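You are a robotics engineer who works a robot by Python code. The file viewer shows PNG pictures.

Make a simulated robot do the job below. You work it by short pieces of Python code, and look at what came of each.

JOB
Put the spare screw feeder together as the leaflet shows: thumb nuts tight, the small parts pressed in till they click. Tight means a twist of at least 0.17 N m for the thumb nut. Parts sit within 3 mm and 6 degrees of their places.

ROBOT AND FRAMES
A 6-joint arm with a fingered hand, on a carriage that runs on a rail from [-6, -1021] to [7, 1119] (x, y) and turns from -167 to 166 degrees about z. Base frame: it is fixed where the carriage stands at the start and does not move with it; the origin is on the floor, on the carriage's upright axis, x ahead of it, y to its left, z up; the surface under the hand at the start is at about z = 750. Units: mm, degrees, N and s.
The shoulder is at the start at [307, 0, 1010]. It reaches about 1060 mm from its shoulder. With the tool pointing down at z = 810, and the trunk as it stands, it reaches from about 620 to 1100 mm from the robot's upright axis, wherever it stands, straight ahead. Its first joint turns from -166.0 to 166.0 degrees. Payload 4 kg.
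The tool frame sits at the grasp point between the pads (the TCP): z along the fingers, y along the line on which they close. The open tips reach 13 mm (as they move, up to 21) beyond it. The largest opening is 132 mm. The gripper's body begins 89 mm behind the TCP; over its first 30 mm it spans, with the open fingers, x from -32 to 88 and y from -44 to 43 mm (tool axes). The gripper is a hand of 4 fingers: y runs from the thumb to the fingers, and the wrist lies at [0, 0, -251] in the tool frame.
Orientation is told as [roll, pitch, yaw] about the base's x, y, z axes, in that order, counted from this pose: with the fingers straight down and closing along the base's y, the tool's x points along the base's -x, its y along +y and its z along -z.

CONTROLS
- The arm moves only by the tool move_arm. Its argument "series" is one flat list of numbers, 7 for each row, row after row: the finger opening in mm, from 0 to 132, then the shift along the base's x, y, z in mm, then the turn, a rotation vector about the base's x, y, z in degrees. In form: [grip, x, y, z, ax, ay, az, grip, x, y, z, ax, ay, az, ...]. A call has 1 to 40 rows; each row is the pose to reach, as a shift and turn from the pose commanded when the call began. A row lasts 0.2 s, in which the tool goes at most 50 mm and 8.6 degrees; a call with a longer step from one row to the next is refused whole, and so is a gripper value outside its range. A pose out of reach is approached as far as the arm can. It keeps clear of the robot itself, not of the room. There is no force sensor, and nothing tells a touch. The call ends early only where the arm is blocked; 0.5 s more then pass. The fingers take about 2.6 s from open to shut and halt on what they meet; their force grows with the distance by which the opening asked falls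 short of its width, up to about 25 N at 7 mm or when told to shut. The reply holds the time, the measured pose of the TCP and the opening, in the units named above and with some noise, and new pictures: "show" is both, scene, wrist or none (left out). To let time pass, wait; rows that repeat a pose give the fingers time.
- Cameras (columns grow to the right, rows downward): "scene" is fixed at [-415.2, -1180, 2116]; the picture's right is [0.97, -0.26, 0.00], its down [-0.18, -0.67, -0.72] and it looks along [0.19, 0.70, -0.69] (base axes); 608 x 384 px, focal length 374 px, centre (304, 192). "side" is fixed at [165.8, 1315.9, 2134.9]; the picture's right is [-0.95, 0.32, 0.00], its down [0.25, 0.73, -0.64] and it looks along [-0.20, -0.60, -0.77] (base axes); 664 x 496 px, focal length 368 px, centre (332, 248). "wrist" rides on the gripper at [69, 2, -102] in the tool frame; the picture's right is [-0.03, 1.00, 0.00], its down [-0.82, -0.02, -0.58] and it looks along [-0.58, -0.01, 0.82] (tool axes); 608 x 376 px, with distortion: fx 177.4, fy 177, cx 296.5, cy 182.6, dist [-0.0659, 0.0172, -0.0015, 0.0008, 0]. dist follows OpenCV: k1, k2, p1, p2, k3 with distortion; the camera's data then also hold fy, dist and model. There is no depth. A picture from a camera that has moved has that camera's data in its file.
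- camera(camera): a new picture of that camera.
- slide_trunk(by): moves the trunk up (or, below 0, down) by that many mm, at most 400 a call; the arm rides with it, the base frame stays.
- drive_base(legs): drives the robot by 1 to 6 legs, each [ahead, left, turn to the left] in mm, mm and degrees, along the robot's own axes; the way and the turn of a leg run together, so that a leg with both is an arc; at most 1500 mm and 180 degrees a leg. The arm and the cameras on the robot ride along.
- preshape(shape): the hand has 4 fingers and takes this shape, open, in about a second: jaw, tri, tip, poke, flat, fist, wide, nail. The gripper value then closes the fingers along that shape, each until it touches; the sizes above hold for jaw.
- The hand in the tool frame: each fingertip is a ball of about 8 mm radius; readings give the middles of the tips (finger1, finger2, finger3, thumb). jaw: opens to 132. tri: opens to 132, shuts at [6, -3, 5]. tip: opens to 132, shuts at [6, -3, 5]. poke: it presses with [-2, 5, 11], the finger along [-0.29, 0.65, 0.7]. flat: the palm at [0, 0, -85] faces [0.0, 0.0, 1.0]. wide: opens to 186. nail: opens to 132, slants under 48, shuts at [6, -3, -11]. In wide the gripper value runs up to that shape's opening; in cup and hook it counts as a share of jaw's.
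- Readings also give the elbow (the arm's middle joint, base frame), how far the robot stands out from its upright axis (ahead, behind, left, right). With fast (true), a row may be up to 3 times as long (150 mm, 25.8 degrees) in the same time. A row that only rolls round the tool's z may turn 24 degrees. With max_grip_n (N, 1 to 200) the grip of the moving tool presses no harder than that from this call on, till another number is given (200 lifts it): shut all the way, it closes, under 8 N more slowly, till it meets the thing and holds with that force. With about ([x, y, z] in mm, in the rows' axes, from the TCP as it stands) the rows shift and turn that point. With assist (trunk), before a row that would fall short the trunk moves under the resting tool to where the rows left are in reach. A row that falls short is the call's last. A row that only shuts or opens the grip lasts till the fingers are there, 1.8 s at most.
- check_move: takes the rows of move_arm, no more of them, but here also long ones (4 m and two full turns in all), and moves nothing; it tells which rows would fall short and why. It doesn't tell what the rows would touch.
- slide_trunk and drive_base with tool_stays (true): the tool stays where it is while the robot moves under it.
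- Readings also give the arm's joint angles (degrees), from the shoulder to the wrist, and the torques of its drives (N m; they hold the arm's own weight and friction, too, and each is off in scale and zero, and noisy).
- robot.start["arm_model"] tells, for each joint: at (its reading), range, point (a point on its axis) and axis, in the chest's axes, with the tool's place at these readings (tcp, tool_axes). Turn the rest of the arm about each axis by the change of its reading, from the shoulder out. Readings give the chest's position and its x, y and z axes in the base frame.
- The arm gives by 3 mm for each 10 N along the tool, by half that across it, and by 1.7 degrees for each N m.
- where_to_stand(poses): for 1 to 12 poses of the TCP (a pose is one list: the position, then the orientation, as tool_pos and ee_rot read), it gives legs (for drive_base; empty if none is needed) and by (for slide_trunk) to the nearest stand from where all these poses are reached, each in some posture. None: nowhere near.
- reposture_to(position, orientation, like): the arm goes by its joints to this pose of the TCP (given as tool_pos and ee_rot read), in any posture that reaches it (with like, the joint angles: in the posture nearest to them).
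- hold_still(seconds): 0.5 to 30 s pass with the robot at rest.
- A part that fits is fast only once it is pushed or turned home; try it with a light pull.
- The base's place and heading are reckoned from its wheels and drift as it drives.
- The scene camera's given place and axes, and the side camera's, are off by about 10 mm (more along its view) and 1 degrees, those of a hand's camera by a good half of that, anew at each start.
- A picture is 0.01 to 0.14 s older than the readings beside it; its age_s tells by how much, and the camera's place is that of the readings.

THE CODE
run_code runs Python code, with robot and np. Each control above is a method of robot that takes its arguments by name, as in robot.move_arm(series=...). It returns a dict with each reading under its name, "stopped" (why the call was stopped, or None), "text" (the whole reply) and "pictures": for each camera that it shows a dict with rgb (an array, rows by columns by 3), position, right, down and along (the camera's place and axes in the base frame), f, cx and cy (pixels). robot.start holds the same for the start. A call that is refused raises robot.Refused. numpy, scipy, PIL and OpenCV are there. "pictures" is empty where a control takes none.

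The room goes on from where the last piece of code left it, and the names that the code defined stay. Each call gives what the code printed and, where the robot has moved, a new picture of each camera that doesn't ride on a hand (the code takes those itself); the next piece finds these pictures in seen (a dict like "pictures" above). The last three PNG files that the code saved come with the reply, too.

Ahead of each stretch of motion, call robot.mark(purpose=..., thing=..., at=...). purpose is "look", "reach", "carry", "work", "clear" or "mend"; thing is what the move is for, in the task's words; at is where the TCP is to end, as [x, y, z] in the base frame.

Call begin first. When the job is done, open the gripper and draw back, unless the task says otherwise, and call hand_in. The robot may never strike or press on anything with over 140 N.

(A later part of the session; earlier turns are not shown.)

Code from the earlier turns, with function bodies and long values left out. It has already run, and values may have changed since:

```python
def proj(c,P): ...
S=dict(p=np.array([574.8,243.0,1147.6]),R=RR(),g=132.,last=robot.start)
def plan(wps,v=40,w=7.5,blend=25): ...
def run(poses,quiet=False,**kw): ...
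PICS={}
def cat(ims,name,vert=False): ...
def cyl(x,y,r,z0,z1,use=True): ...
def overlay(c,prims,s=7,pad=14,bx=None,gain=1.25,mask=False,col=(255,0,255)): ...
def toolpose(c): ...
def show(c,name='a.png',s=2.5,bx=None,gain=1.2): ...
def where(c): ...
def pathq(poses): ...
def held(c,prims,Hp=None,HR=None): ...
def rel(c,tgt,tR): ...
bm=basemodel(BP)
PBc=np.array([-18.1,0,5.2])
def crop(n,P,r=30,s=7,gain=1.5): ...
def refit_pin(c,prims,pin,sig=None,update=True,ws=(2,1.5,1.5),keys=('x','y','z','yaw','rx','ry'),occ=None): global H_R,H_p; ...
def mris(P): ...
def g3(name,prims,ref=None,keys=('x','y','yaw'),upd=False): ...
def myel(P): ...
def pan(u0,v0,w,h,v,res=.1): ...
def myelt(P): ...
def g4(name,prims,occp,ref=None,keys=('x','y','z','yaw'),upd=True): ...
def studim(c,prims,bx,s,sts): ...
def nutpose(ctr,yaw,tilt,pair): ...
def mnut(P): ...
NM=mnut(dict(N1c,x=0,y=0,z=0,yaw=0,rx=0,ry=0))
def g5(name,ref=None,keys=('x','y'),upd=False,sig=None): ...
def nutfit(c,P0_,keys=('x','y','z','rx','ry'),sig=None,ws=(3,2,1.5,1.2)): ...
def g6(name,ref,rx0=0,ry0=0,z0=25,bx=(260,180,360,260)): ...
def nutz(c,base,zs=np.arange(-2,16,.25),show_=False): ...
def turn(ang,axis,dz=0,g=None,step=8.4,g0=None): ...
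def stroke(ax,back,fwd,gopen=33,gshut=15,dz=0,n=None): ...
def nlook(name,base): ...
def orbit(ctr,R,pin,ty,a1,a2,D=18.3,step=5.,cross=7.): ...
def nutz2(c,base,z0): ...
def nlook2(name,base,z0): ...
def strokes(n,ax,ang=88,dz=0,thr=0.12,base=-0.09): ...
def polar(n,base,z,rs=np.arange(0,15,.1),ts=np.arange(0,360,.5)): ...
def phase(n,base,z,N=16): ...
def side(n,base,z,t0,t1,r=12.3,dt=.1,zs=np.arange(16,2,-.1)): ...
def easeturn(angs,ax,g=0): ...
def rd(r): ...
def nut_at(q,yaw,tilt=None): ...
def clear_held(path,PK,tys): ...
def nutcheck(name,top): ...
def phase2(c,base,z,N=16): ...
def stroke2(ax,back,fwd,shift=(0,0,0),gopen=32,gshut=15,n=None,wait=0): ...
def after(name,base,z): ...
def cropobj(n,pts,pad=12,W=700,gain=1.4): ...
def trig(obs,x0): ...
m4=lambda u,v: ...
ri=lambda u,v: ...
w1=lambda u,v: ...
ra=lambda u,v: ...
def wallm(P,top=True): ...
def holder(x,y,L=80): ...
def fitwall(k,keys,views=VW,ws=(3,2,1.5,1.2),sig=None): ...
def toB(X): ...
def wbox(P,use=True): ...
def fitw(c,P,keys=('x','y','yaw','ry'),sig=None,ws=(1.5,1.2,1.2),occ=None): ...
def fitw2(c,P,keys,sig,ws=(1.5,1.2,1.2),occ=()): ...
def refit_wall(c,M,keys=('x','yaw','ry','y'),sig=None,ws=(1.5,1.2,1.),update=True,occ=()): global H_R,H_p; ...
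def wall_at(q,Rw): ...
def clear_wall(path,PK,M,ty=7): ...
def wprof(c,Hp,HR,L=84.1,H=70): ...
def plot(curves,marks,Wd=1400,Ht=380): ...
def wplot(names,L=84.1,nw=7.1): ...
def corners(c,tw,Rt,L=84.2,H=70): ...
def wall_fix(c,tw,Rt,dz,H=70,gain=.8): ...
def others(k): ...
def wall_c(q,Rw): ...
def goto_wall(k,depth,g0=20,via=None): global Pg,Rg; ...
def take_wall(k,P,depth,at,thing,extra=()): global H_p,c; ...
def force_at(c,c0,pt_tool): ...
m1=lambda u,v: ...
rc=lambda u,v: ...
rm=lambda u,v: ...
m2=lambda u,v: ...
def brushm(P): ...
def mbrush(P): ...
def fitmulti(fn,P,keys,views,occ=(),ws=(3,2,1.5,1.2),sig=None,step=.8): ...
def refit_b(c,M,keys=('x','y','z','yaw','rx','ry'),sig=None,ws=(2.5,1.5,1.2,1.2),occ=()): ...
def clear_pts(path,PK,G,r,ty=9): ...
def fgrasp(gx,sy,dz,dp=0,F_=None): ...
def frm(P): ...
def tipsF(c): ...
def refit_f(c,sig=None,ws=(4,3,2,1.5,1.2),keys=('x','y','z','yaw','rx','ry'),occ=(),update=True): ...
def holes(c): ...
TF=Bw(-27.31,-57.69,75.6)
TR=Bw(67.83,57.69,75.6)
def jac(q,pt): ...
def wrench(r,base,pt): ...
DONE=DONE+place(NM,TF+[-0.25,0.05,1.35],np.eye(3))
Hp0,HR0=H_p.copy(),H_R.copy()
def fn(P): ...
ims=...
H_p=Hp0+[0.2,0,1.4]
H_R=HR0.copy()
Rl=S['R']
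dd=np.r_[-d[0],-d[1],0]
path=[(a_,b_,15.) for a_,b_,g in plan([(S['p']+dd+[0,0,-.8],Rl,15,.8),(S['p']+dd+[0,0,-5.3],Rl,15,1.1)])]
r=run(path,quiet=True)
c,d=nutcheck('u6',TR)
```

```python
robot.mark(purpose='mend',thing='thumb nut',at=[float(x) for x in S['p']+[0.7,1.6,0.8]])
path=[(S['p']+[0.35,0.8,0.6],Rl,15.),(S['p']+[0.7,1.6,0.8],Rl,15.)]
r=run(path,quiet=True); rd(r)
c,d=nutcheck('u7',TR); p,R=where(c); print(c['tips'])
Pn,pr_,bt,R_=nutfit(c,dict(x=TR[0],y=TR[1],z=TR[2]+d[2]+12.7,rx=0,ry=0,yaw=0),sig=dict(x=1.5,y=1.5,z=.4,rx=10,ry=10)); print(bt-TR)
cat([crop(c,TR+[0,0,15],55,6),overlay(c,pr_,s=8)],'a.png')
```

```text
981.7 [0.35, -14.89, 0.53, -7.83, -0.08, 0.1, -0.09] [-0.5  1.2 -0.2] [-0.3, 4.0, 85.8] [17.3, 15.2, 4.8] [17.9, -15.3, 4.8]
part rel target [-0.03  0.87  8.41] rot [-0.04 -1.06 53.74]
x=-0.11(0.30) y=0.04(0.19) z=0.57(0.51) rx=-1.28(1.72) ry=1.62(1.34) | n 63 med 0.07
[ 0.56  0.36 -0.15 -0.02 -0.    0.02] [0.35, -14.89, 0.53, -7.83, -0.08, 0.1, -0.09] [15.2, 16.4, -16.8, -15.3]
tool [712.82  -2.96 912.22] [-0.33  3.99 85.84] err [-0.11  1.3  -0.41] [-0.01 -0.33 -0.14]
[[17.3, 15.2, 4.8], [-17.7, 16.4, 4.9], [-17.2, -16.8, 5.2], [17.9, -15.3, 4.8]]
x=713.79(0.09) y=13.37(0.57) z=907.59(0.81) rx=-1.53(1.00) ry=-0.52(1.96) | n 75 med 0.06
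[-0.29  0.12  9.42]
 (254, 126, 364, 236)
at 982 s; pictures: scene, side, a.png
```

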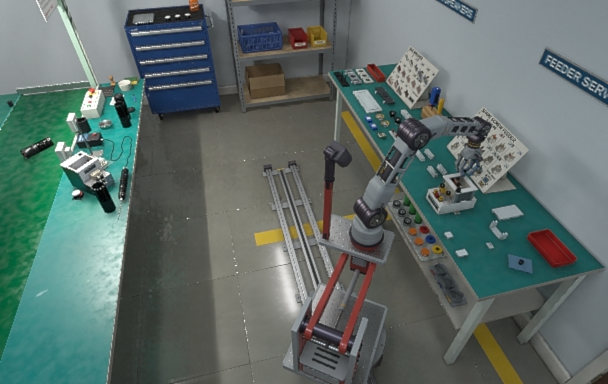

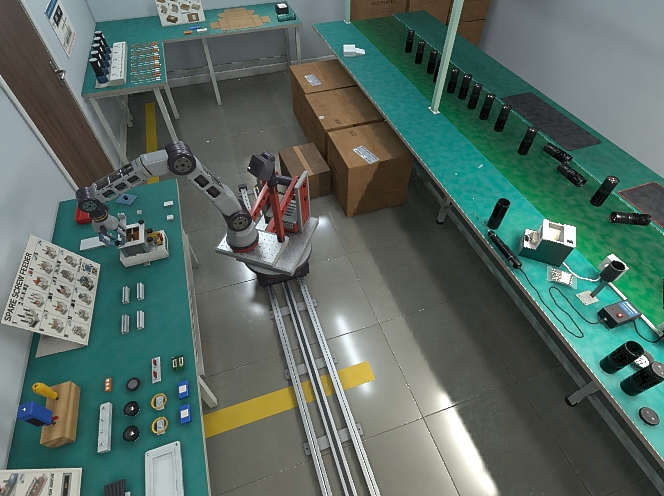

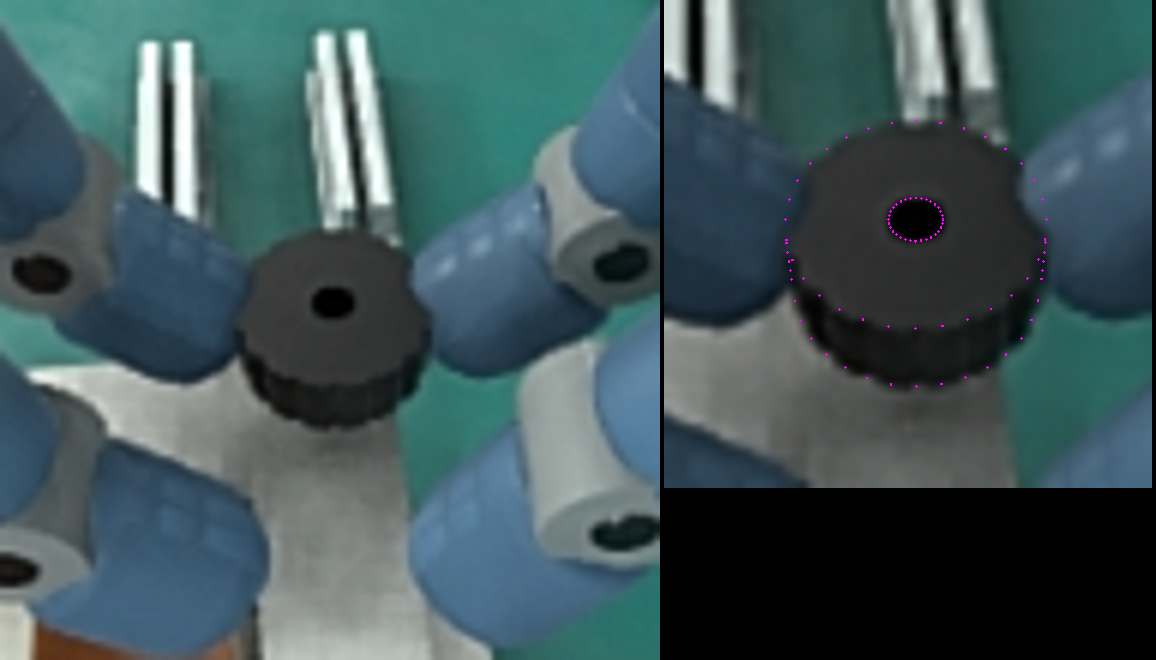

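```python
for nme in ['u5','u6','u7']:
    cc=PICS[nme]
    for z0 in (9.0,10.0):
        Pn,pr_,bt,R_=nutfit(cc,dict(x=TR[0],y=TR[1],z=TR[2]+(z0 if nme!='u5' else z0+3.2)+12.7,rx=0,ry=0,yaw=0),keys=('x','y','rx','ry'),sig=dict(x=1.5,y=1.5,rx=10,ry=10)); print(nme,z0,bt-TR)
ims=[]
stud=lambda T:[cyl(T[0],T[1],2.0,T[2],T[2]+10),cyl(T[0],T[1],2.89,T[2]-.01,T[2])]
for nme,T in [('u4',TR),('t4',TF)]:
    cc=PICS[nme]; u,v=np.array([607,375])-proj(cc,T)[0]; bx=(int(u-12),int(v-12),int(u+12),int(v+12))
    ims+= [show(cc,None,16,bx,1.0),overlay(cc,stud(T),s=16,bx=bx,gain=1.0)]
cat(ims,'a.png')
vis=[]
for k,v in PICS.items():
    if isinstance(v,dict) and 'e' in v and v['rgb'].shape[0]==376:
        try:
            uv=proj(v,TR+[0,0,10])[0]; dist=np.linalg.norm(v['position']-TR)
            if 20<uv[0]<590 and 10<uv[1]<300 and dist<200 and (TR-v['position'])@v['along']>0: vis.append((k,round(dist),uv.round().tolist(),np.round(v['position']-TR).tolist()))
        except Exception as e: pass
print(vis)
```

```text
x=714.48(0.06) y=12.42(0.06) rx=0.63(1.12) ry=-0.08(2.00) | n 73 med 0.04
u5 9.0 [ 0.3  -0.35 12.2 ]
x=714.41(0.06) y=11.72(0.06) rx=0.15(1.10) ry=0.11(2.09) | n 73 med 0.04
u5 10.0 [ 0.19 -1.16 13.2 ]
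x=713.33(0.07) y=11.14(0.07) rx=6.90(1.16) ry=-2.20(2.36) | n 67 med 0.07
u6 9.0 [-0.38 -0.25  9.1 ]
x=713.26(0.07) y=10.43(0.07) rx=6.85(1.20) ry=-1.79(2.21) | n 67 med 0.06
u6 10.0 [-0.54 -0.97 10.1 ]
x=713.82(0.06) y=13.66(0.06) rx=-1.39(0.99) ry=-0.75(1.94) | n 74 med 0.07
u7 9.0 [-0.21  0.44  9.  ]
x=713.75(0.06) y=12.96(0.06) rx=-1.72(0.95) ry=-0.26(1.93) | n 74 med 0.05
u7 10.0 [-0.39 -0.33 10.01]
[]
at 982 s; pictures: a.png
```

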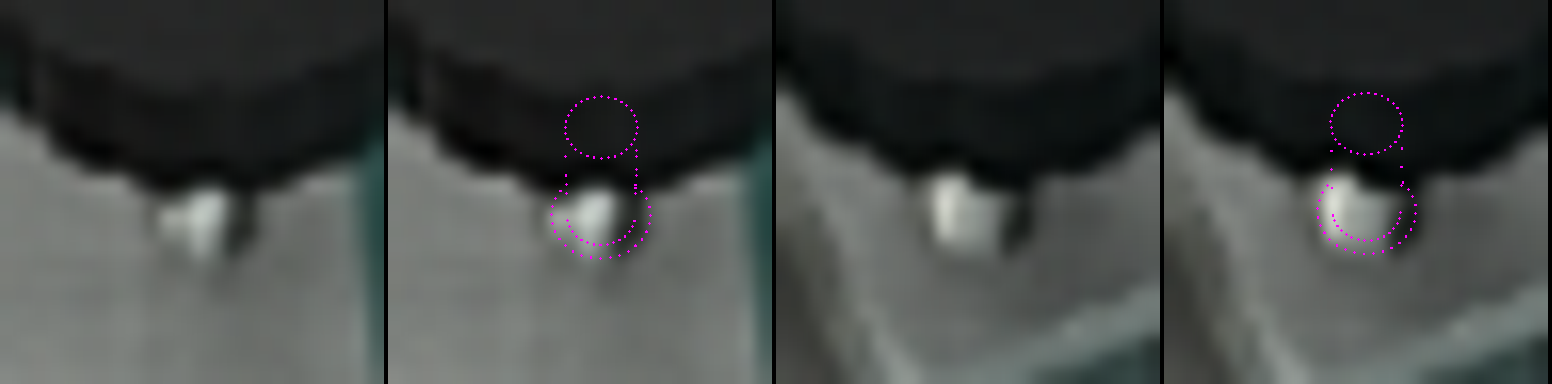

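```python
p,R=toolpose(c); btm=TR+[-0.35,-0.15,9.75]; H_p=R.T@(btm-p); H_R=R.T; print(H_p)
robot.mark(purpose='work',thing='thumb nut',at=[float(x) for x in S['p']+[0,0,-5]])
sv=dict(S); S['p']=S['p']+[0.5,0.2,0]; ax=S['p']+S['R']@H_p; print(ax-TR)
rows=[(S['p'],S['R'],15.)]+turn(-34,ax,-1.6,15.); S.update(sv)
r=run(rows,quiet=True); rd(r)
c,d=nutcheck('u8',TR); p,R=where(c); print(c['tips'])
Pn,pr_,bt,R_=nutfit(c,dict(x=TR[0],y=TR[1],z=TR[2]+d[2]+12.7,rx=0,ry=0,yaw=0),sig=dict(x=1.5,y=1.5,z=.4,rx=10,ry=10)); print(bt-TR)
cat([crop(c,TR+[0,0,15],55,6),overlay(c,pr_,s=8)],'a.png')
```

```text
[-16.9    0.21  15.86]
[ 0.13 -1.24 10.15]
983.3 [1.05, -16.42, 0.49, -8.99, -0.12, 0.12, -0.11] [ 0.9  1.2 -0.8] [-0.4, 4.4, 52.1] [17.3, 15.2, 4.8] [17.9, -15.3, 4.8]
Traceback (most recent call last):
  File "code22", line 20, in snap
    setpose(c,*campose(c,CAL['mt'],CAL['mr'],CAL['dr'])); c['mask']=capmask(c); return c
                                                                    ~~~~~~~^^^
  File "code24", line 29, in capmask
    uv=sphere_outline(t,b[:3],b[3]+2,24); cv2.fillConvexPoly(m,cv2.convexHull(np.clip(uv,-2000,2000).round().astype(np.int32)),0)
  File "code21", line 14, in sphere_outline
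    return proj(c,P-d*r*r/D+r*np.sqrt(1-r*r/D/D)*(np.outer(np.cos(a),u)+np.outer(np.sin(a),v)))
  File "code2", line 16, in proj
    x=Q[:,0]/Q[:,2]; y=Q[:,1]/Q[:,2]; k=dist(c); r2=x*x+y*y
                                        ~~~~^^^
TypeError: 'numpy.float64' object is not callable
at 983 s; pictures: scene, side
```

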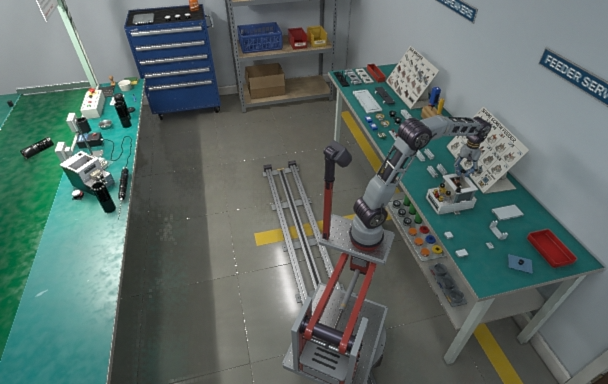

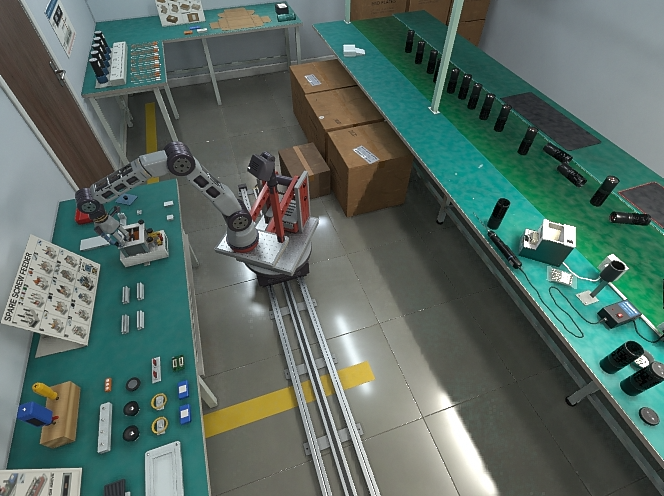

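```python
def dist(c): return np.array(c['dist'],float) if c.get('dist') is not None else np.zeros(5)
c,d=nutcheck('u8',TR); p,R=where(c); print(c['tips'])
Pn,pr_,bt,R_=nutfit(c,dict(x=TR[0],y=TR[1],z=TR[2]+d[2]+12.7,rx=0,ry=0,yaw=0),sig=dict(x=1.5,y=1.5,z=.4,rx=10,ry=10)); print(bt-TR)
cat([crop(c,TR+[0,0,15],55,6),overlay(c,pr_,s=8)],'a.png')
```

```text
part rel target [1.01 0.11 7.1 ] rot [ -0.35   0.17 -33.73]
x=-0.39(0.10) y=-0.17(0.24) z=-0.14(0.34) rx=1.06(1.09) ry=-0.96(1.85) | n 68 med 0.05
[ 0.44 -0.03 -0.64 -0.    0.03 -0.07] [1.05, -16.42, 0.49, -8.99, -0.12, 0.12, -0.11] [15.2, 17.3, -17.0, -15.3]
tool [705.69   0.6  909.68] [-0.3   4.37 52.11] err [ 0.91  1.47 -1.35] [-0.47 -0.01  0.13]
[[17.3, 15.2, 4.8], [-17.7, 17.3, 6.2], [-18.2, -17.0, 4.9], [17.9, -15.3, 4.8]]
x=714.73(0.18) y=13.10(0.21) z=905.17(0.38) rx=0.17(1.48) ry=-0.33(1.76) | n 69 med 0.04
[0.61 0.23 7.  ]
 (253, 125, 363, 235)
at 983 s; pictures: a.png
```

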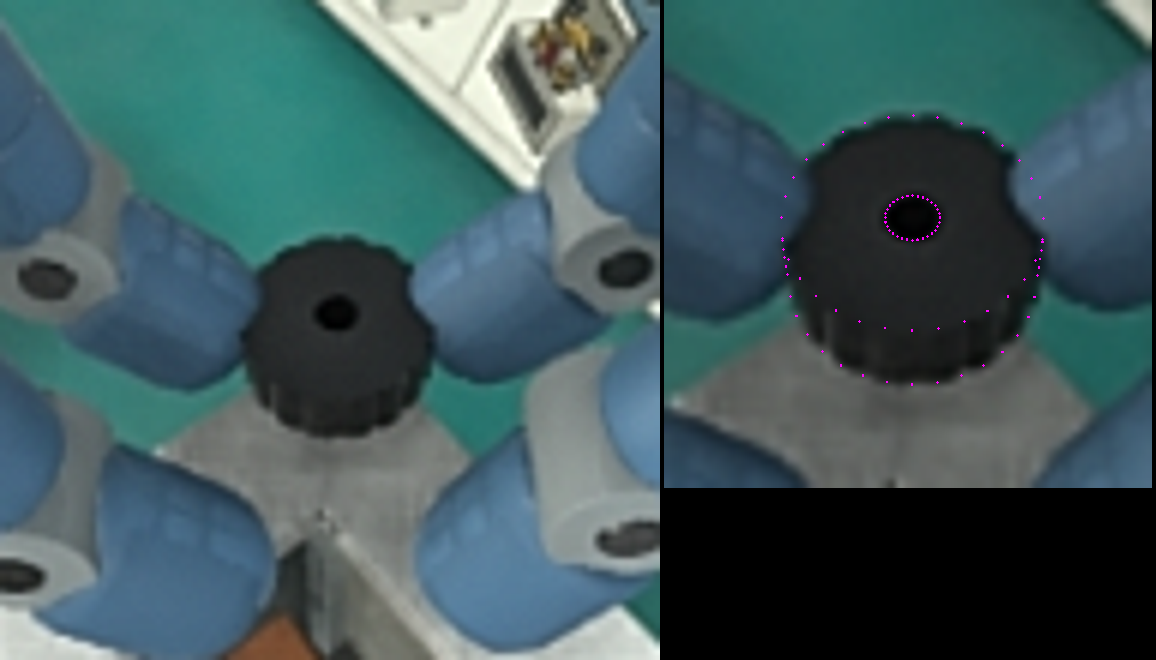

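```python
sh=np.array([-0.5,-0.1,0]); ax=ax+sh
sv=dict(S); S['p']=S['p']+sh; rows=turn(-33,ax,-3.7,15.); S.update(sv)
r=run(rows,quiet=True); rd(r)
c,d=nutcheck('u9',TR); p,R=where(c); print(c['tips'])
b_,pr_=nutz2(c,TR,4); print(b_)
cat([crop(c,TR+[0,0,15],55,6),overlay(c,pr_,s=8)],'a.png')
```

```text
984.6 [0.89, -16.39, 0.46, -7.79, 0.05, 0.88, -0.05] [ 0.5  0.9 -0.6] [-0.4, 4.1, 18.6] [17.3, 15.2, 4.8] [17.9, -15.3, 4.8]
part rel target [0.98 0.32 4.25] rot [ -0.13  -0.01 -67.16]
x=-0.26(0.12) y=-0.10(0.21) z=-0.10(0.29) rx=1.00(1.21) ry=-1.09(1.99) | n 65 med 0.03
[ 0.51  1.13 -0.11 -0.01 -0.03  0.04] [0.89, -16.39, 0.46, -7.79, 0.05, 0.88, -0.05] [15.2, 16.8, -17.0, -15.3]
tool [700.3    8.11 906.75] [-0.41  4.08 18.68] err [ 1.31  1.86 -0.58] [-0.42 -0.06 -0.3 ]
[[17.3, 15.2, 4.8], [-18.2, 16.8, 5.1], [-18.2, -17.0, 4.9], [17.9, -15.3, 4.8]]
x=714.25(0.17) y=13.27(0.12) z=903.29(0.28) | n 64 med 0.04
[0.05 0.36 5.11]
 (254, 123, 364, 233)
at 985 s; pictures: scene, side, a.png
```

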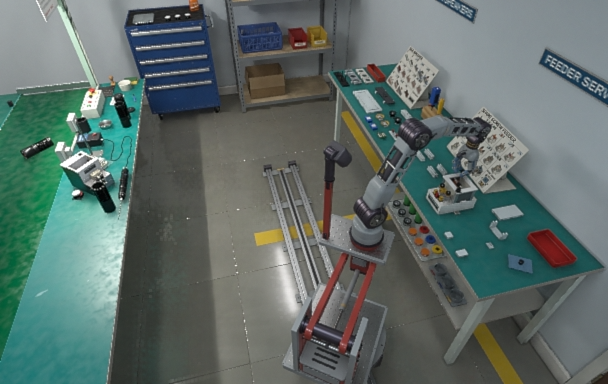

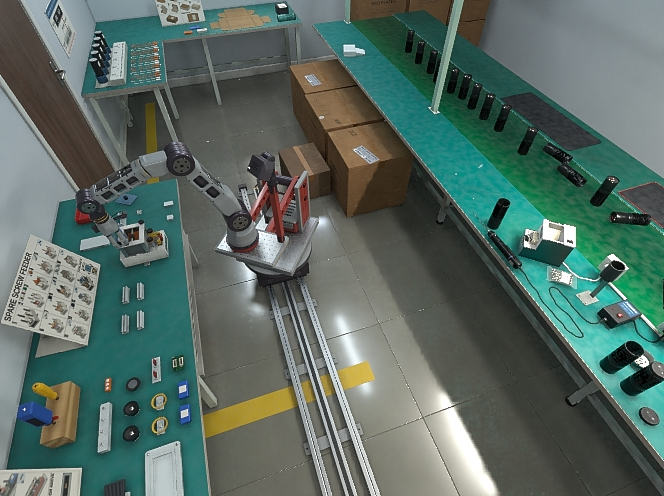

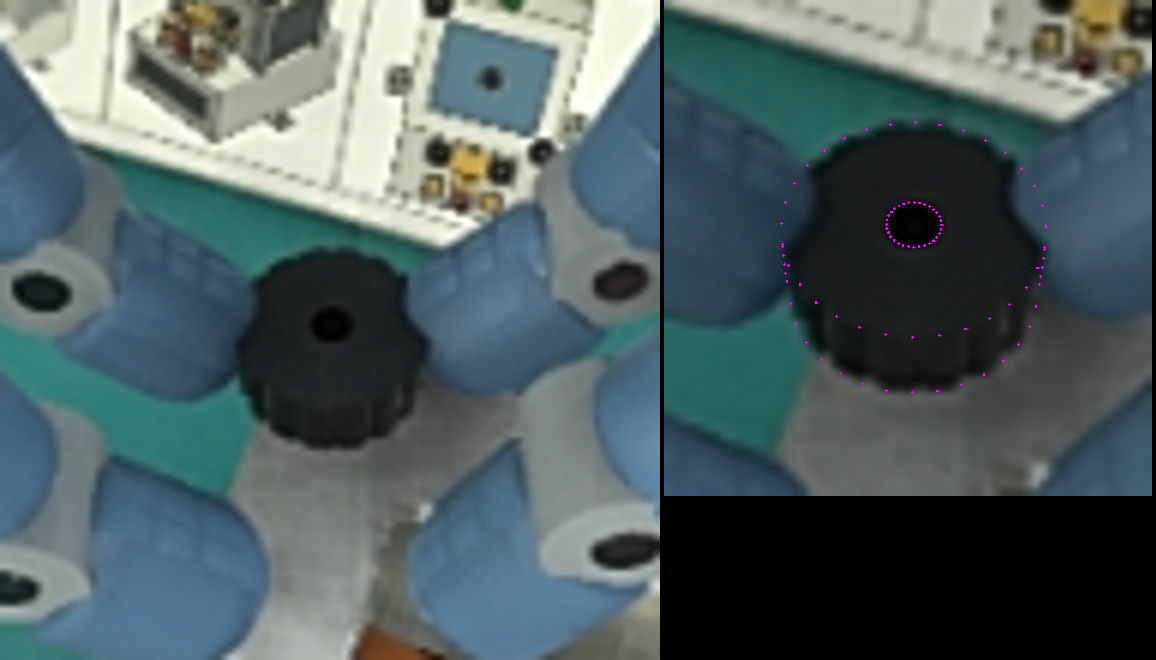

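```python
print(ax-TR)
rows=turn(-264,ax,-0.9,15.); print(len(rows),pathq(rows)[[0,-1]])
r=run(rows,quiet=True,max_grip_n=14); rd(r); print(r['joint angles'])
c,b_,pr_=nlook2('u10',TR,4); where(c)
cat([crop(c,TR+[0,0,15],55,6),overlay(c,pr_,s=8)],'a.png')
```

```text
[-0.37 -1.34 10.15]
32 [[ 43.61  16.33  90.15  -0.14  77.51 -91.97   0.  ]
 [ 43.4   16.07  90.65  -4.03  72.2  165.15   0.  ]]
991.4 [2.47, -16.13, 0.51, -9.57, -0.76, -0.38, -0.05] [-0.7  2.4 -0.3] [-0.3, 4.0, 114.8] [17.3, 15.2, 4.8] [17.9, -15.3, 4.8]
[43.1, 16.1, 0.0, 90.9, -3.9, 71.8, 165.6]
x=713.59(0.09) y=12.90(0.15) z=901.05(0.24) | n 75 med 0.06
u10 t 991.4 nut [-0.61 -0.02  2.87] pinch [-1.07  2.88 12.9 ] yaw 114.9 tq [-0.76, -0.38, -0.05] [15.2, 16.8, -16.3, -15.3]
tool [720.54  -0.28 904.81] [ -0.25   3.95 114.86] err [-0.13  2.34 -1.62] [ 0.15 -0.21 -0.13]
 (254, 122, 364, 232)
at 991 s; pictures: scene, side, a.png
```

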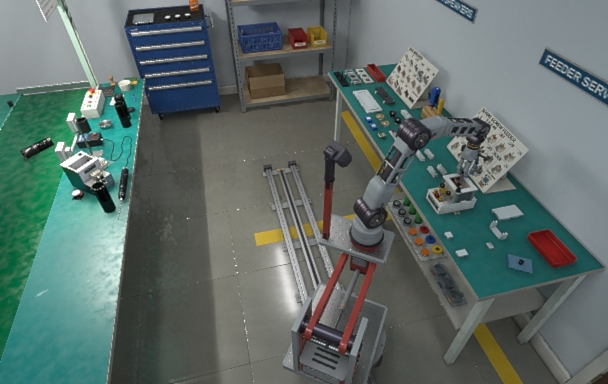

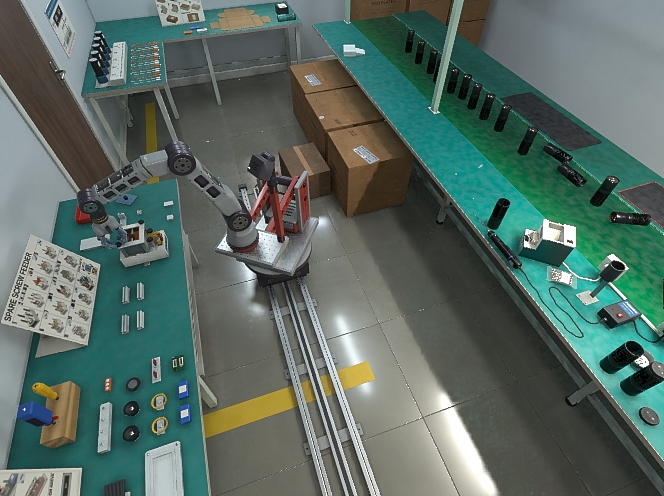

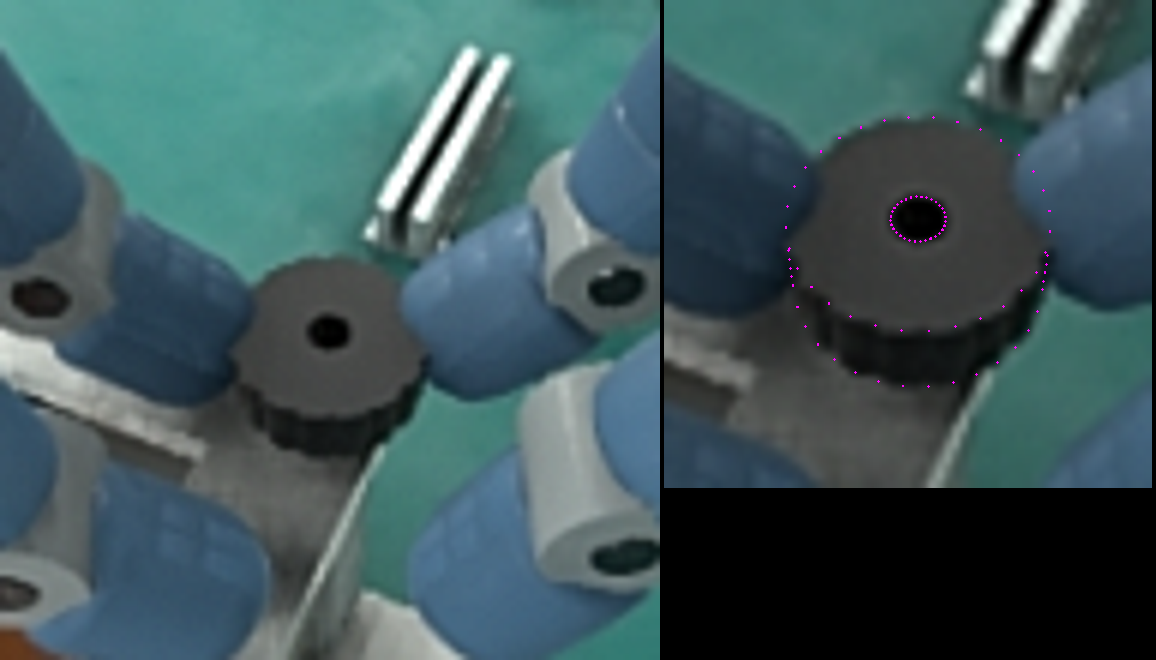

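```python
print(c['e'],c['tips'])
for nme in ['u8','u9','u10']:
    cc=PICS[nme]
    Pn,pr_,bt,R_=nutfit(cc,dict(x=TR[0],y=TR[1],z=TR[2]+4+12.7,rx=0,ry=0,yaw=0),sig=dict(x=1.5,y=1.5,z=3,rx=10,ry=10)); print(nme,bt-TR,cc['e'])
print(wrench(S['last'],np.array([0.8,-16.7,0.45,-8.8,-0.1,0.1,-0.1]),TR+[0,0,12]))
cat([overlay(c,bm+DONE+pr_,s=2.2,bx=(0,0,608,376),mask=True)],'a.png')
```

```text
[ 0.21  0.44 -1.21  0.03  0.01 -0.02] [[17.3, 15.2, 4.8], [-18.2, 16.8, 5.1], [-18.6, -16.3, 4.8], [17.9, -15.3, 4.8]]
x=714.91(0.33) y=13.32(0.40) z=904.75(0.74) rx=0.27(1.44) ry=-0.41(1.68) | n 70 med 0.04
u8 [0.81 0.47 6.58] [ 0.44 -0.03 -0.64 -0.    0.03 -0.07]
x=715.14(0.53) y=13.56(0.19) z=901.96(0.81) rx=-0.50(2.06) ry=-0.67(1.30) | n 67 med 0.03
u9 [1.09 0.54 3.78] [ 0.51  1.13 -0.11 -0.01 -0.03  0.04]
x=713.53(0.23) y=13.02(0.51) z=900.84(0.80) rx=-0.17(1.42) ry=1.10(1.66) | n 77 med 0.06
u10 [-0.91  0.07  2.67] [ 0.21  0.44 -1.21  0.03  0.01 -0.02]
(array([ 2.46, -2.52, -0.28,  0.01,  0.01, -0.05]), array([0.65, 0.52, 0.97, 0.09, 0.1 , 0.03]))
at 991 s; pictures: a.png
```

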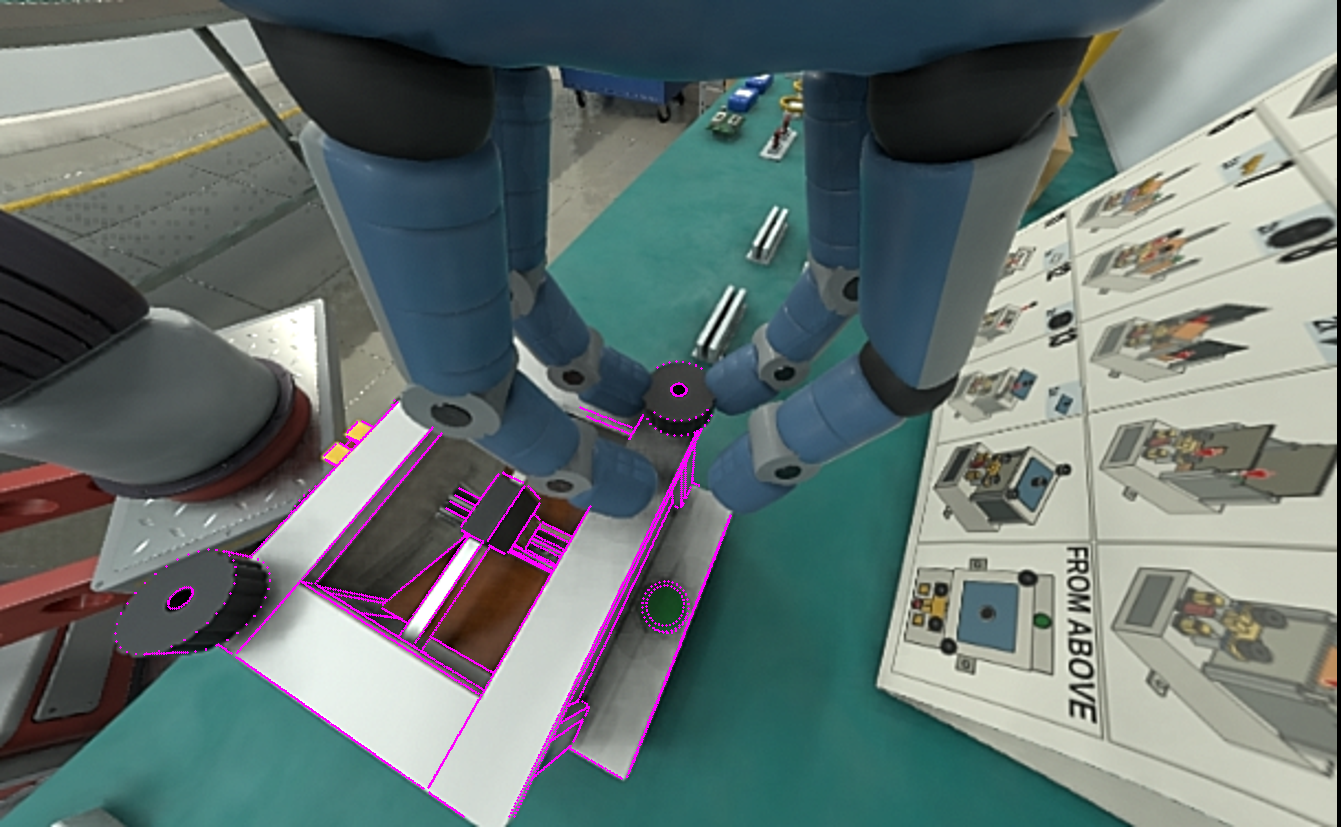

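```python
ax=TR+np.array([-0.5,-1.4,0]); pin=S['p']+S['R']@PBc; sh=ax+[0,0,12.1]-pin; print(sh)
r=stroke2(ax,331,331,shift=sh,gopen=32,gshut=15,n=14,wait=1); rd(r); print(r['joint angles'])
c,b_,pr_=nlook2('u11',TR,3); where(c)
cat([crop(c,TR+[0,0,15],55,6),overlay(c,pr_,s=8)],'a.png')
```

```text
[ 0.5  -1.9  -2.41]
1010.6 [-0.33, -17.82, 0.43, -10.54, 0.09, -0.15, -0.13] [0.2 1.3 0.5] [-0.3, 4.6, 115.3] [17.5, 4.2, 0.3] [17.1, -8.7, 0.8]
[43.2, 16.2, 0.0, 91.1, -4.6, 71.3, 165.4]
x=713.90(0.09) y=12.91(0.15) z=901.48(0.23) | n 59 med 0.04
u11 t 1010.6 nut [-0.3 -0.   3.3] pinch [ 0.6   0.17 10.59] yaw 115.3 tq [0.09, -0.15, -0.13] [4.2, 18.4, -16.6, -8.7]
tool [722.31  -2.86 902.71] [ -0.25   4.65 115.31] err [ 1.14  1.66 -1.31] [-0.48 -0.5   0.33]
 (253, 117, 363, 227)
at 1011 s; pictures: scene, side, a.png
```

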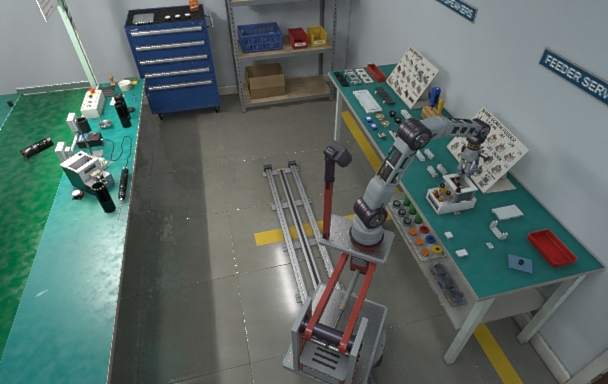

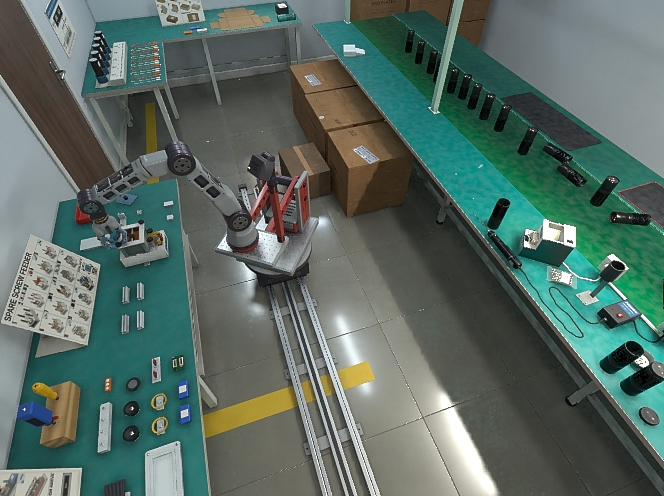

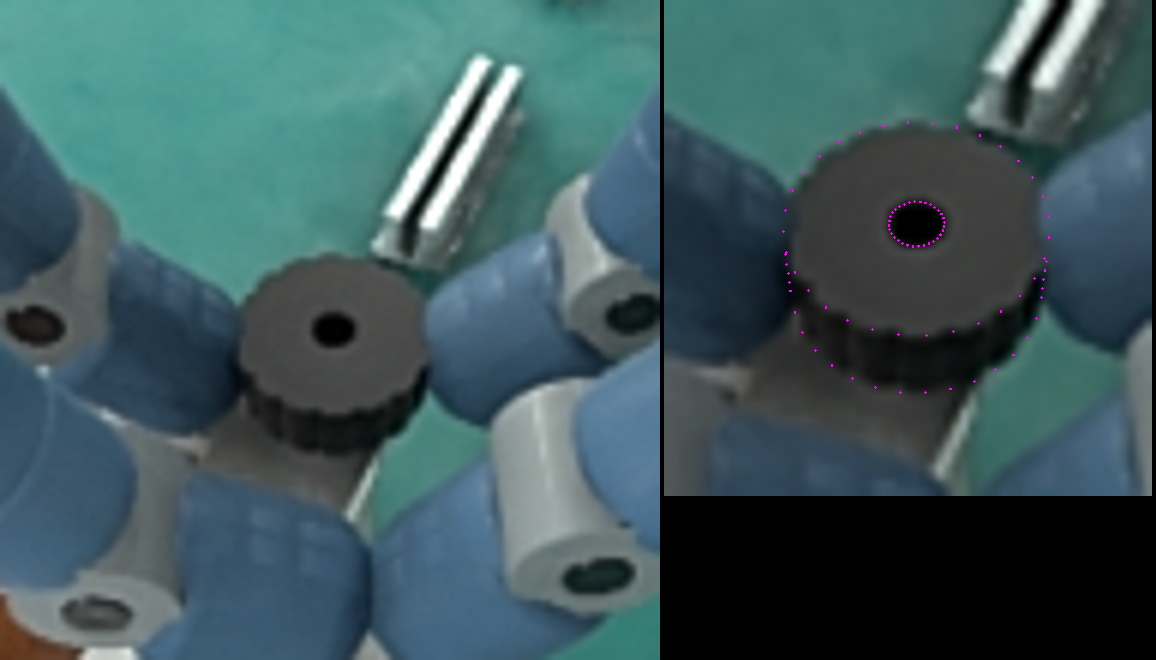

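```python
sh=np.array([-0.4,0,0]); ax=ax+sh
r=stroke2(ax,331,331,shift=sh,gopen=32,gshut=15,n=14,wait=0); rd(r)
c,b_,pr_=nlook2('u12',TR,2.7); where(c)
cat([crop(c,TR+[0,0,15],55,6),overlay(c,pr_,s=8)],'a.png')
```

```text
1029.5 [0.98, -18.45, 0.43, -9.6, -0.22, 0.01, -0.14] [ 1.6  0.  -0.9] [-0.1, 4.3, 114.9] [17.9, 16.1, 5.2] [18.3, -15.3, 4.9]
x=713.95(0.09) y=12.92(0.14) z=900.38(0.23) | n 73 med 0.03
u12 t 1029.5 nut [-0.25  0.01  2.21] pinch [ 0.09 -0.36 10.53] yaw 114.9 tq [-0.22, 0.01, -0.14] [16.1, 17.5, -17.1, -15.3]
tool [721.71  -3.48 902.52] [ -0.11   4.24 114.87] err [ 0.94  1.05 -1.5 ] [-0.17 -0.2  -0.13]
 (254, 117, 364, 227)
at 1029 s; pictures: scene, side, a.png
```

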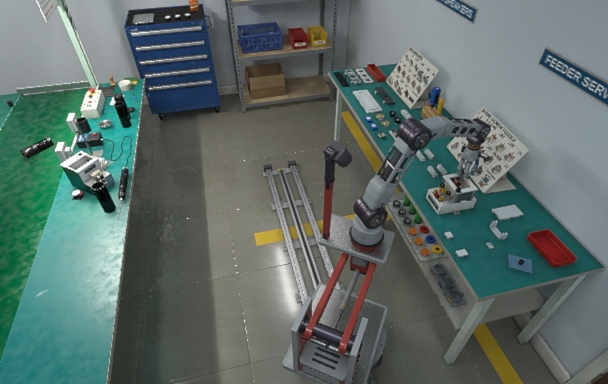

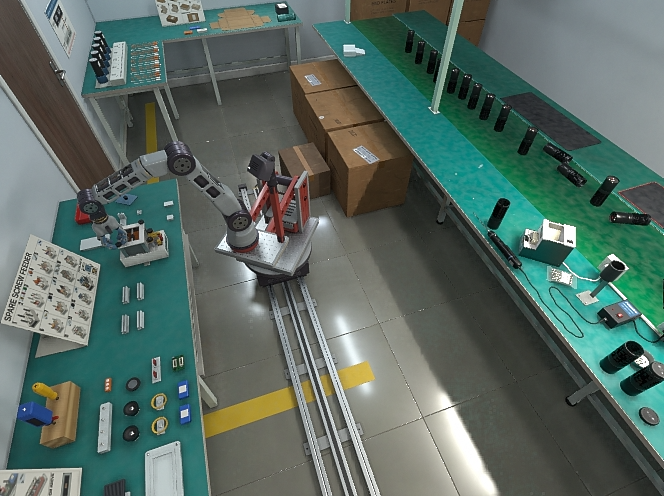

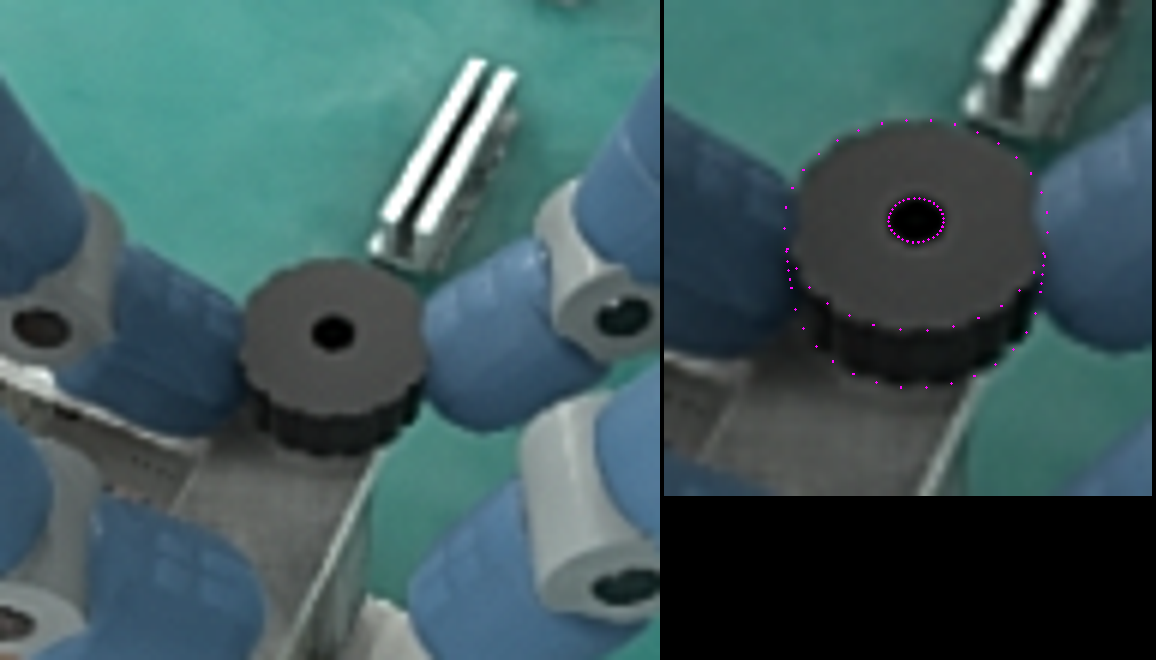

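```python
def stroke3(ax,back,fwd,shift=(0,0,0),gshut=15,n=14,seg=83,thr=-0.01):
    sv=dict(S); rows=[(S['p'],S['R'],32)]; S['p']=S['p']+shift; b=turn(back,ax,0,32); rows+=b; S['p'],S['R']=b[-1][0],b[-1][1]
    rows+=[(S['p'],S['R'],gshut)]; k=min(2*seg,fwd); rows+=turn(-k,ax,0,gshut); S.update(sv); r=run(rows,quiet=True,max_grip_n=n); done=k; print(done,r['joint torques'])
    while done<fwd-1 and r['joint torques'][6]<thr:
        k=min(seg,fwd-done); r=run(turn(-k,ax,0,gshut),quiet=True); done+=k; print(done,r['joint torques'])
    return r,done
r,dn=stroke3(ax,331,331,shift=(0,0,0.1),seg=83); rd(r)
c,b_,pr_=nlook2('u13',TR,1.5); where(c)
cat([crop(c,TR+[0,0,15],55,6),overlay(c,pr_,s=8)],'a.png')
```

```text
166 [0.1, -16.41, 0.49, -9.0, 0.59, 0.19, -0.1]
249 [0.72, -17.02, 0.26, -7.9, -0.16, 0.43, -0.1]
331 [-0.03, -17.49, 0.46, -10.28, 0.05, -0.08, -0.08]
1048.8 [-0.03, -17.49, 0.46, -10.28, 0.05, -0.08, -0.08] [-0.5  1.7 -0.7] [-0.4, 4.2, 115.1] [18.7, 15.2, 5.7] [17.6, -16.7, 4.6]
x=713.74(0.10) y=12.97(0.17) z=900.19(0.28) | n 73 med 0.11
u13 t 1048.8 nut [-0.46  0.05  2.02] pinch [ 0.09  0.01 10.55] yaw 115.0 tq [0.05, -0.08, -0.08] [15.2, 17.1, -16.7, -16.7]
tool [721.73  -3.09 902.57] [ -0.39   4.29 115.03] err [ 0.96  1.43 -1.55] [-0.1  -0.48  0.06]
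 (254, 117, 364, 227)
at 1049 s; pictures: scene, side, a.png
```

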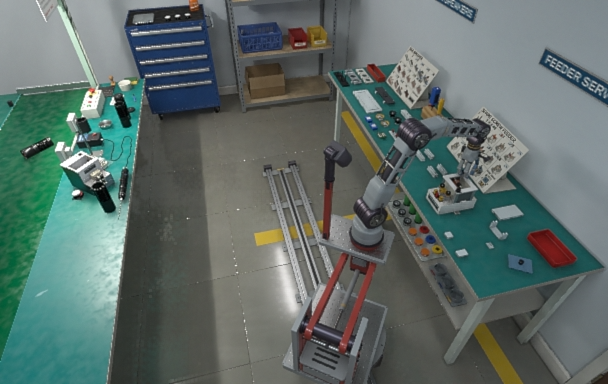

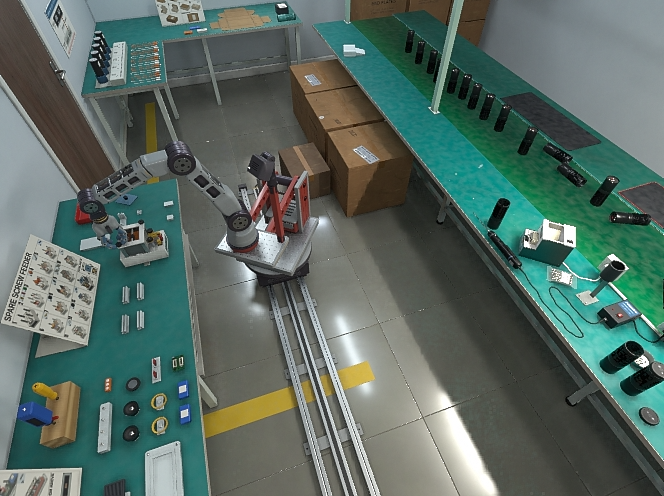

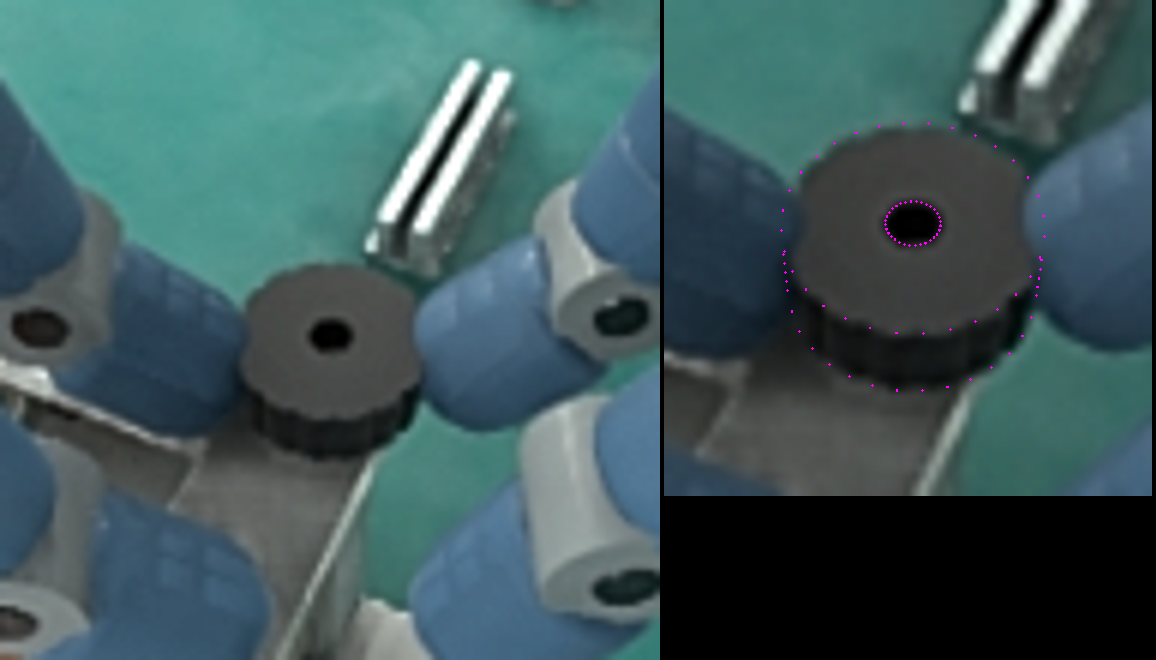

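```python
r,dn=stroke3(ax,331,331,shift=(0,0,0),seg=83); rd(r)
c,b_,pr_=nlook2('u14',TR,1.5); where(c)
cat([crop(c,TR+[0,0,15],55,6),overlay(c,pr_,s=8)],'a.png')
```

```text
166 [-0.47, -16.89, 0.37, -8.75, 0.78, -0.09, -0.12]
249 [-0.28, -17.03, 0.37, -8.93, 0.23, 0.21, -0.07]
331 [0.06, -17.79, 0.28, -10.58, -0.06, -0.12, -0.1]
1068.3 [0.06, -17.79, 0.28, -10.58, -0.06, -0.12, -0.1] [ 0.4  1.4 -1.6] [-0.1, 4.3, 115.1] [18.3, 14.7, 5.0] [17.7, -15.4, 5.0]
x=713.84(0.09) y=12.94(0.15) z=899.16(0.25) | n 73 med 0.05
u14 t 1068.3 nut [-0.36  0.03  0.99] pinch [ 0.25  0.11 10.35] yaw 115.1 tq [-0.06, -0.12, -0.1] [14.7, 16.6, -16.6, -15.4]
tool [721.92  -2.97 902.37] [ -0.17   4.32 115.1 ] err [ 1.14  1.55 -1.75] [-0.22 -0.29  0.11]
 (253, 117, 363, 227)
at 1068 s; pictures: scene, side, a.png
```

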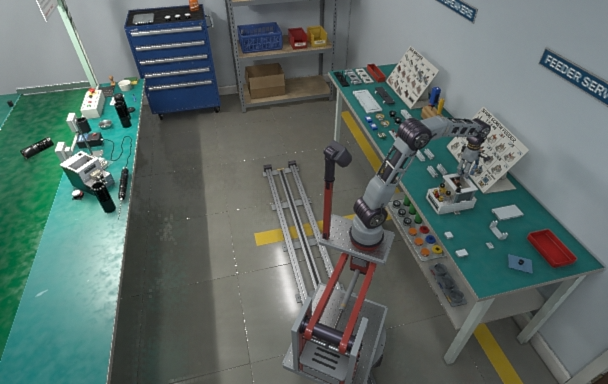

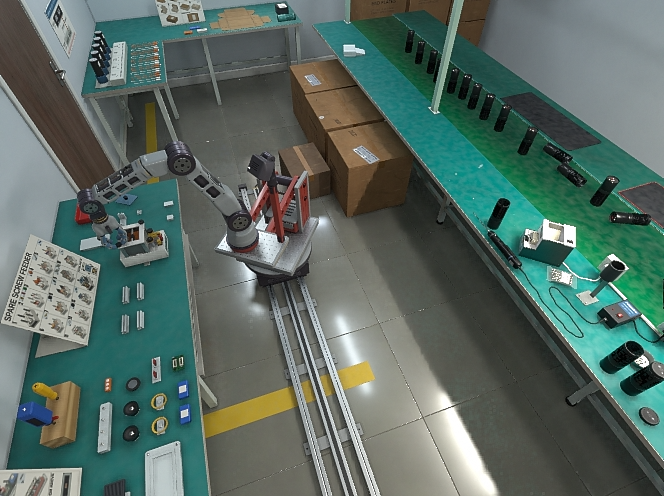

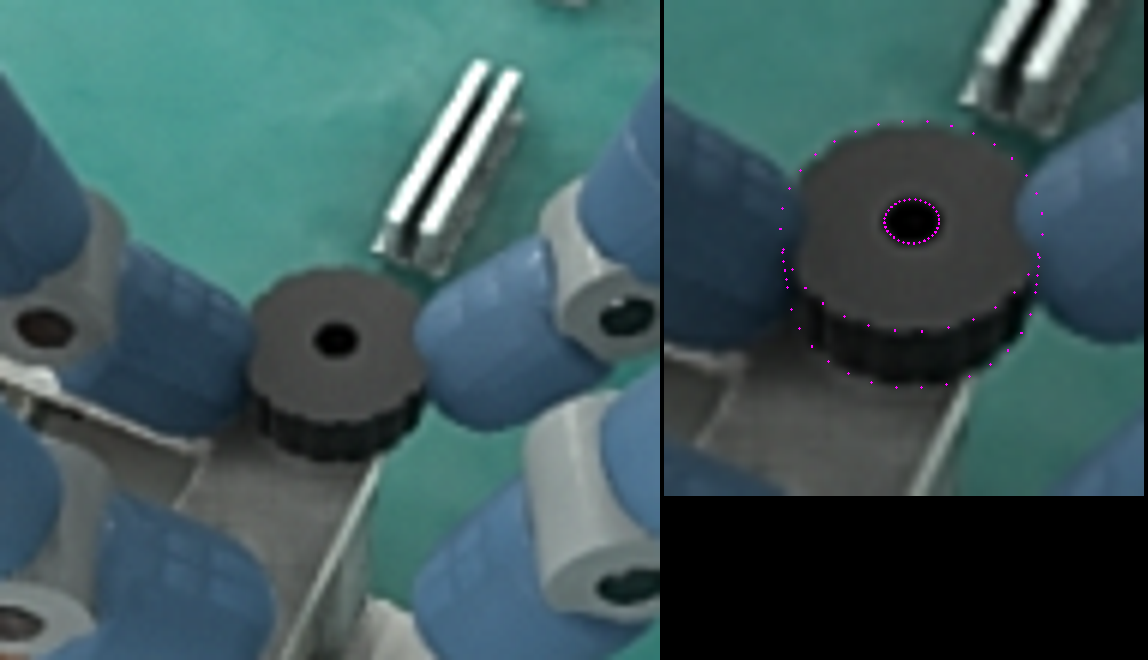

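```python
sh=np.array([-0.3,0,0.15]); ax=ax+[sh[0],0,0]
sv=dict(S); rows=[(S['p'],S['R'],32)]; S['p']=S['p']+sh; b=turn(250,ax,0,32); rows+=b; S['p'],S['R']=b[-1][0],b[-1][1]
rows+=[(S['p'],S['R'],0)]*2+turn(-50,ax,0,0); S.update(sv)
r=run(rows,quiet=True,max_grip_n=25); done=50; print(done,r['joint torques'])
while done<249 and r['joint torques'][6]<0.02:
    r=run(turn(-50,ax,0,0),quiet=True); done+=50; print(done,r['joint torques'])
rd(r)
c,b_,pr_=nlook2('u15',TR,1.2); where(c)
base1=np.array([0.3,-17.0,0.4,-9.2,0.0,0.1,-0.1]); print(wrench(r,base1,TR+[0,0,11]))
cat([crop(c,TR+[0,0,15],55,6),overlay(c,pr_,s=8)],'a.png')
```

```text
50 [2.06, -17.39, 0.52, -7.79, -0.49, 0.84, -0.05]
100 [0.08, -16.44, 0.33, -7.92, 0.28, 0.61, 0.02]
1083.8 [0.08, -16.44, 0.33, -7.92, 0.28, 0.61, 0.02] [ 1.1  0.2 -1.7] [0.0, 4.2, -94.9] [18.3, 4.5, 4.2] [18.3, -4.9, 3.3]
x=714.03(0.07) y=12.85(0.18) z=899.95(0.26) | n 59 med 0.09
u15 t 1083.8 nut [-0.17 -0.06  1.77] pinch [-0.01  0.32 10.61] yaw -94.8 tq [0.28, 0.61, 0.02] [4.5, 16.1, -18.1, -4.9]
tool [715.67  30.83 902.61] [ -0.02   4.25 -94.81] err [ 1.13  1.69 -1.66] [ 0.25 -0.    0.2 ]
(array([-2.09,  0.48, -1.47,  0.02, -0.  , -0.07]), array([0.65, 0.53, 0.96, 0.09, 0.1 , 0.03]))
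 (254, 117, 364, 227)
at 1085 s; pictures: scene, side, a.png
```

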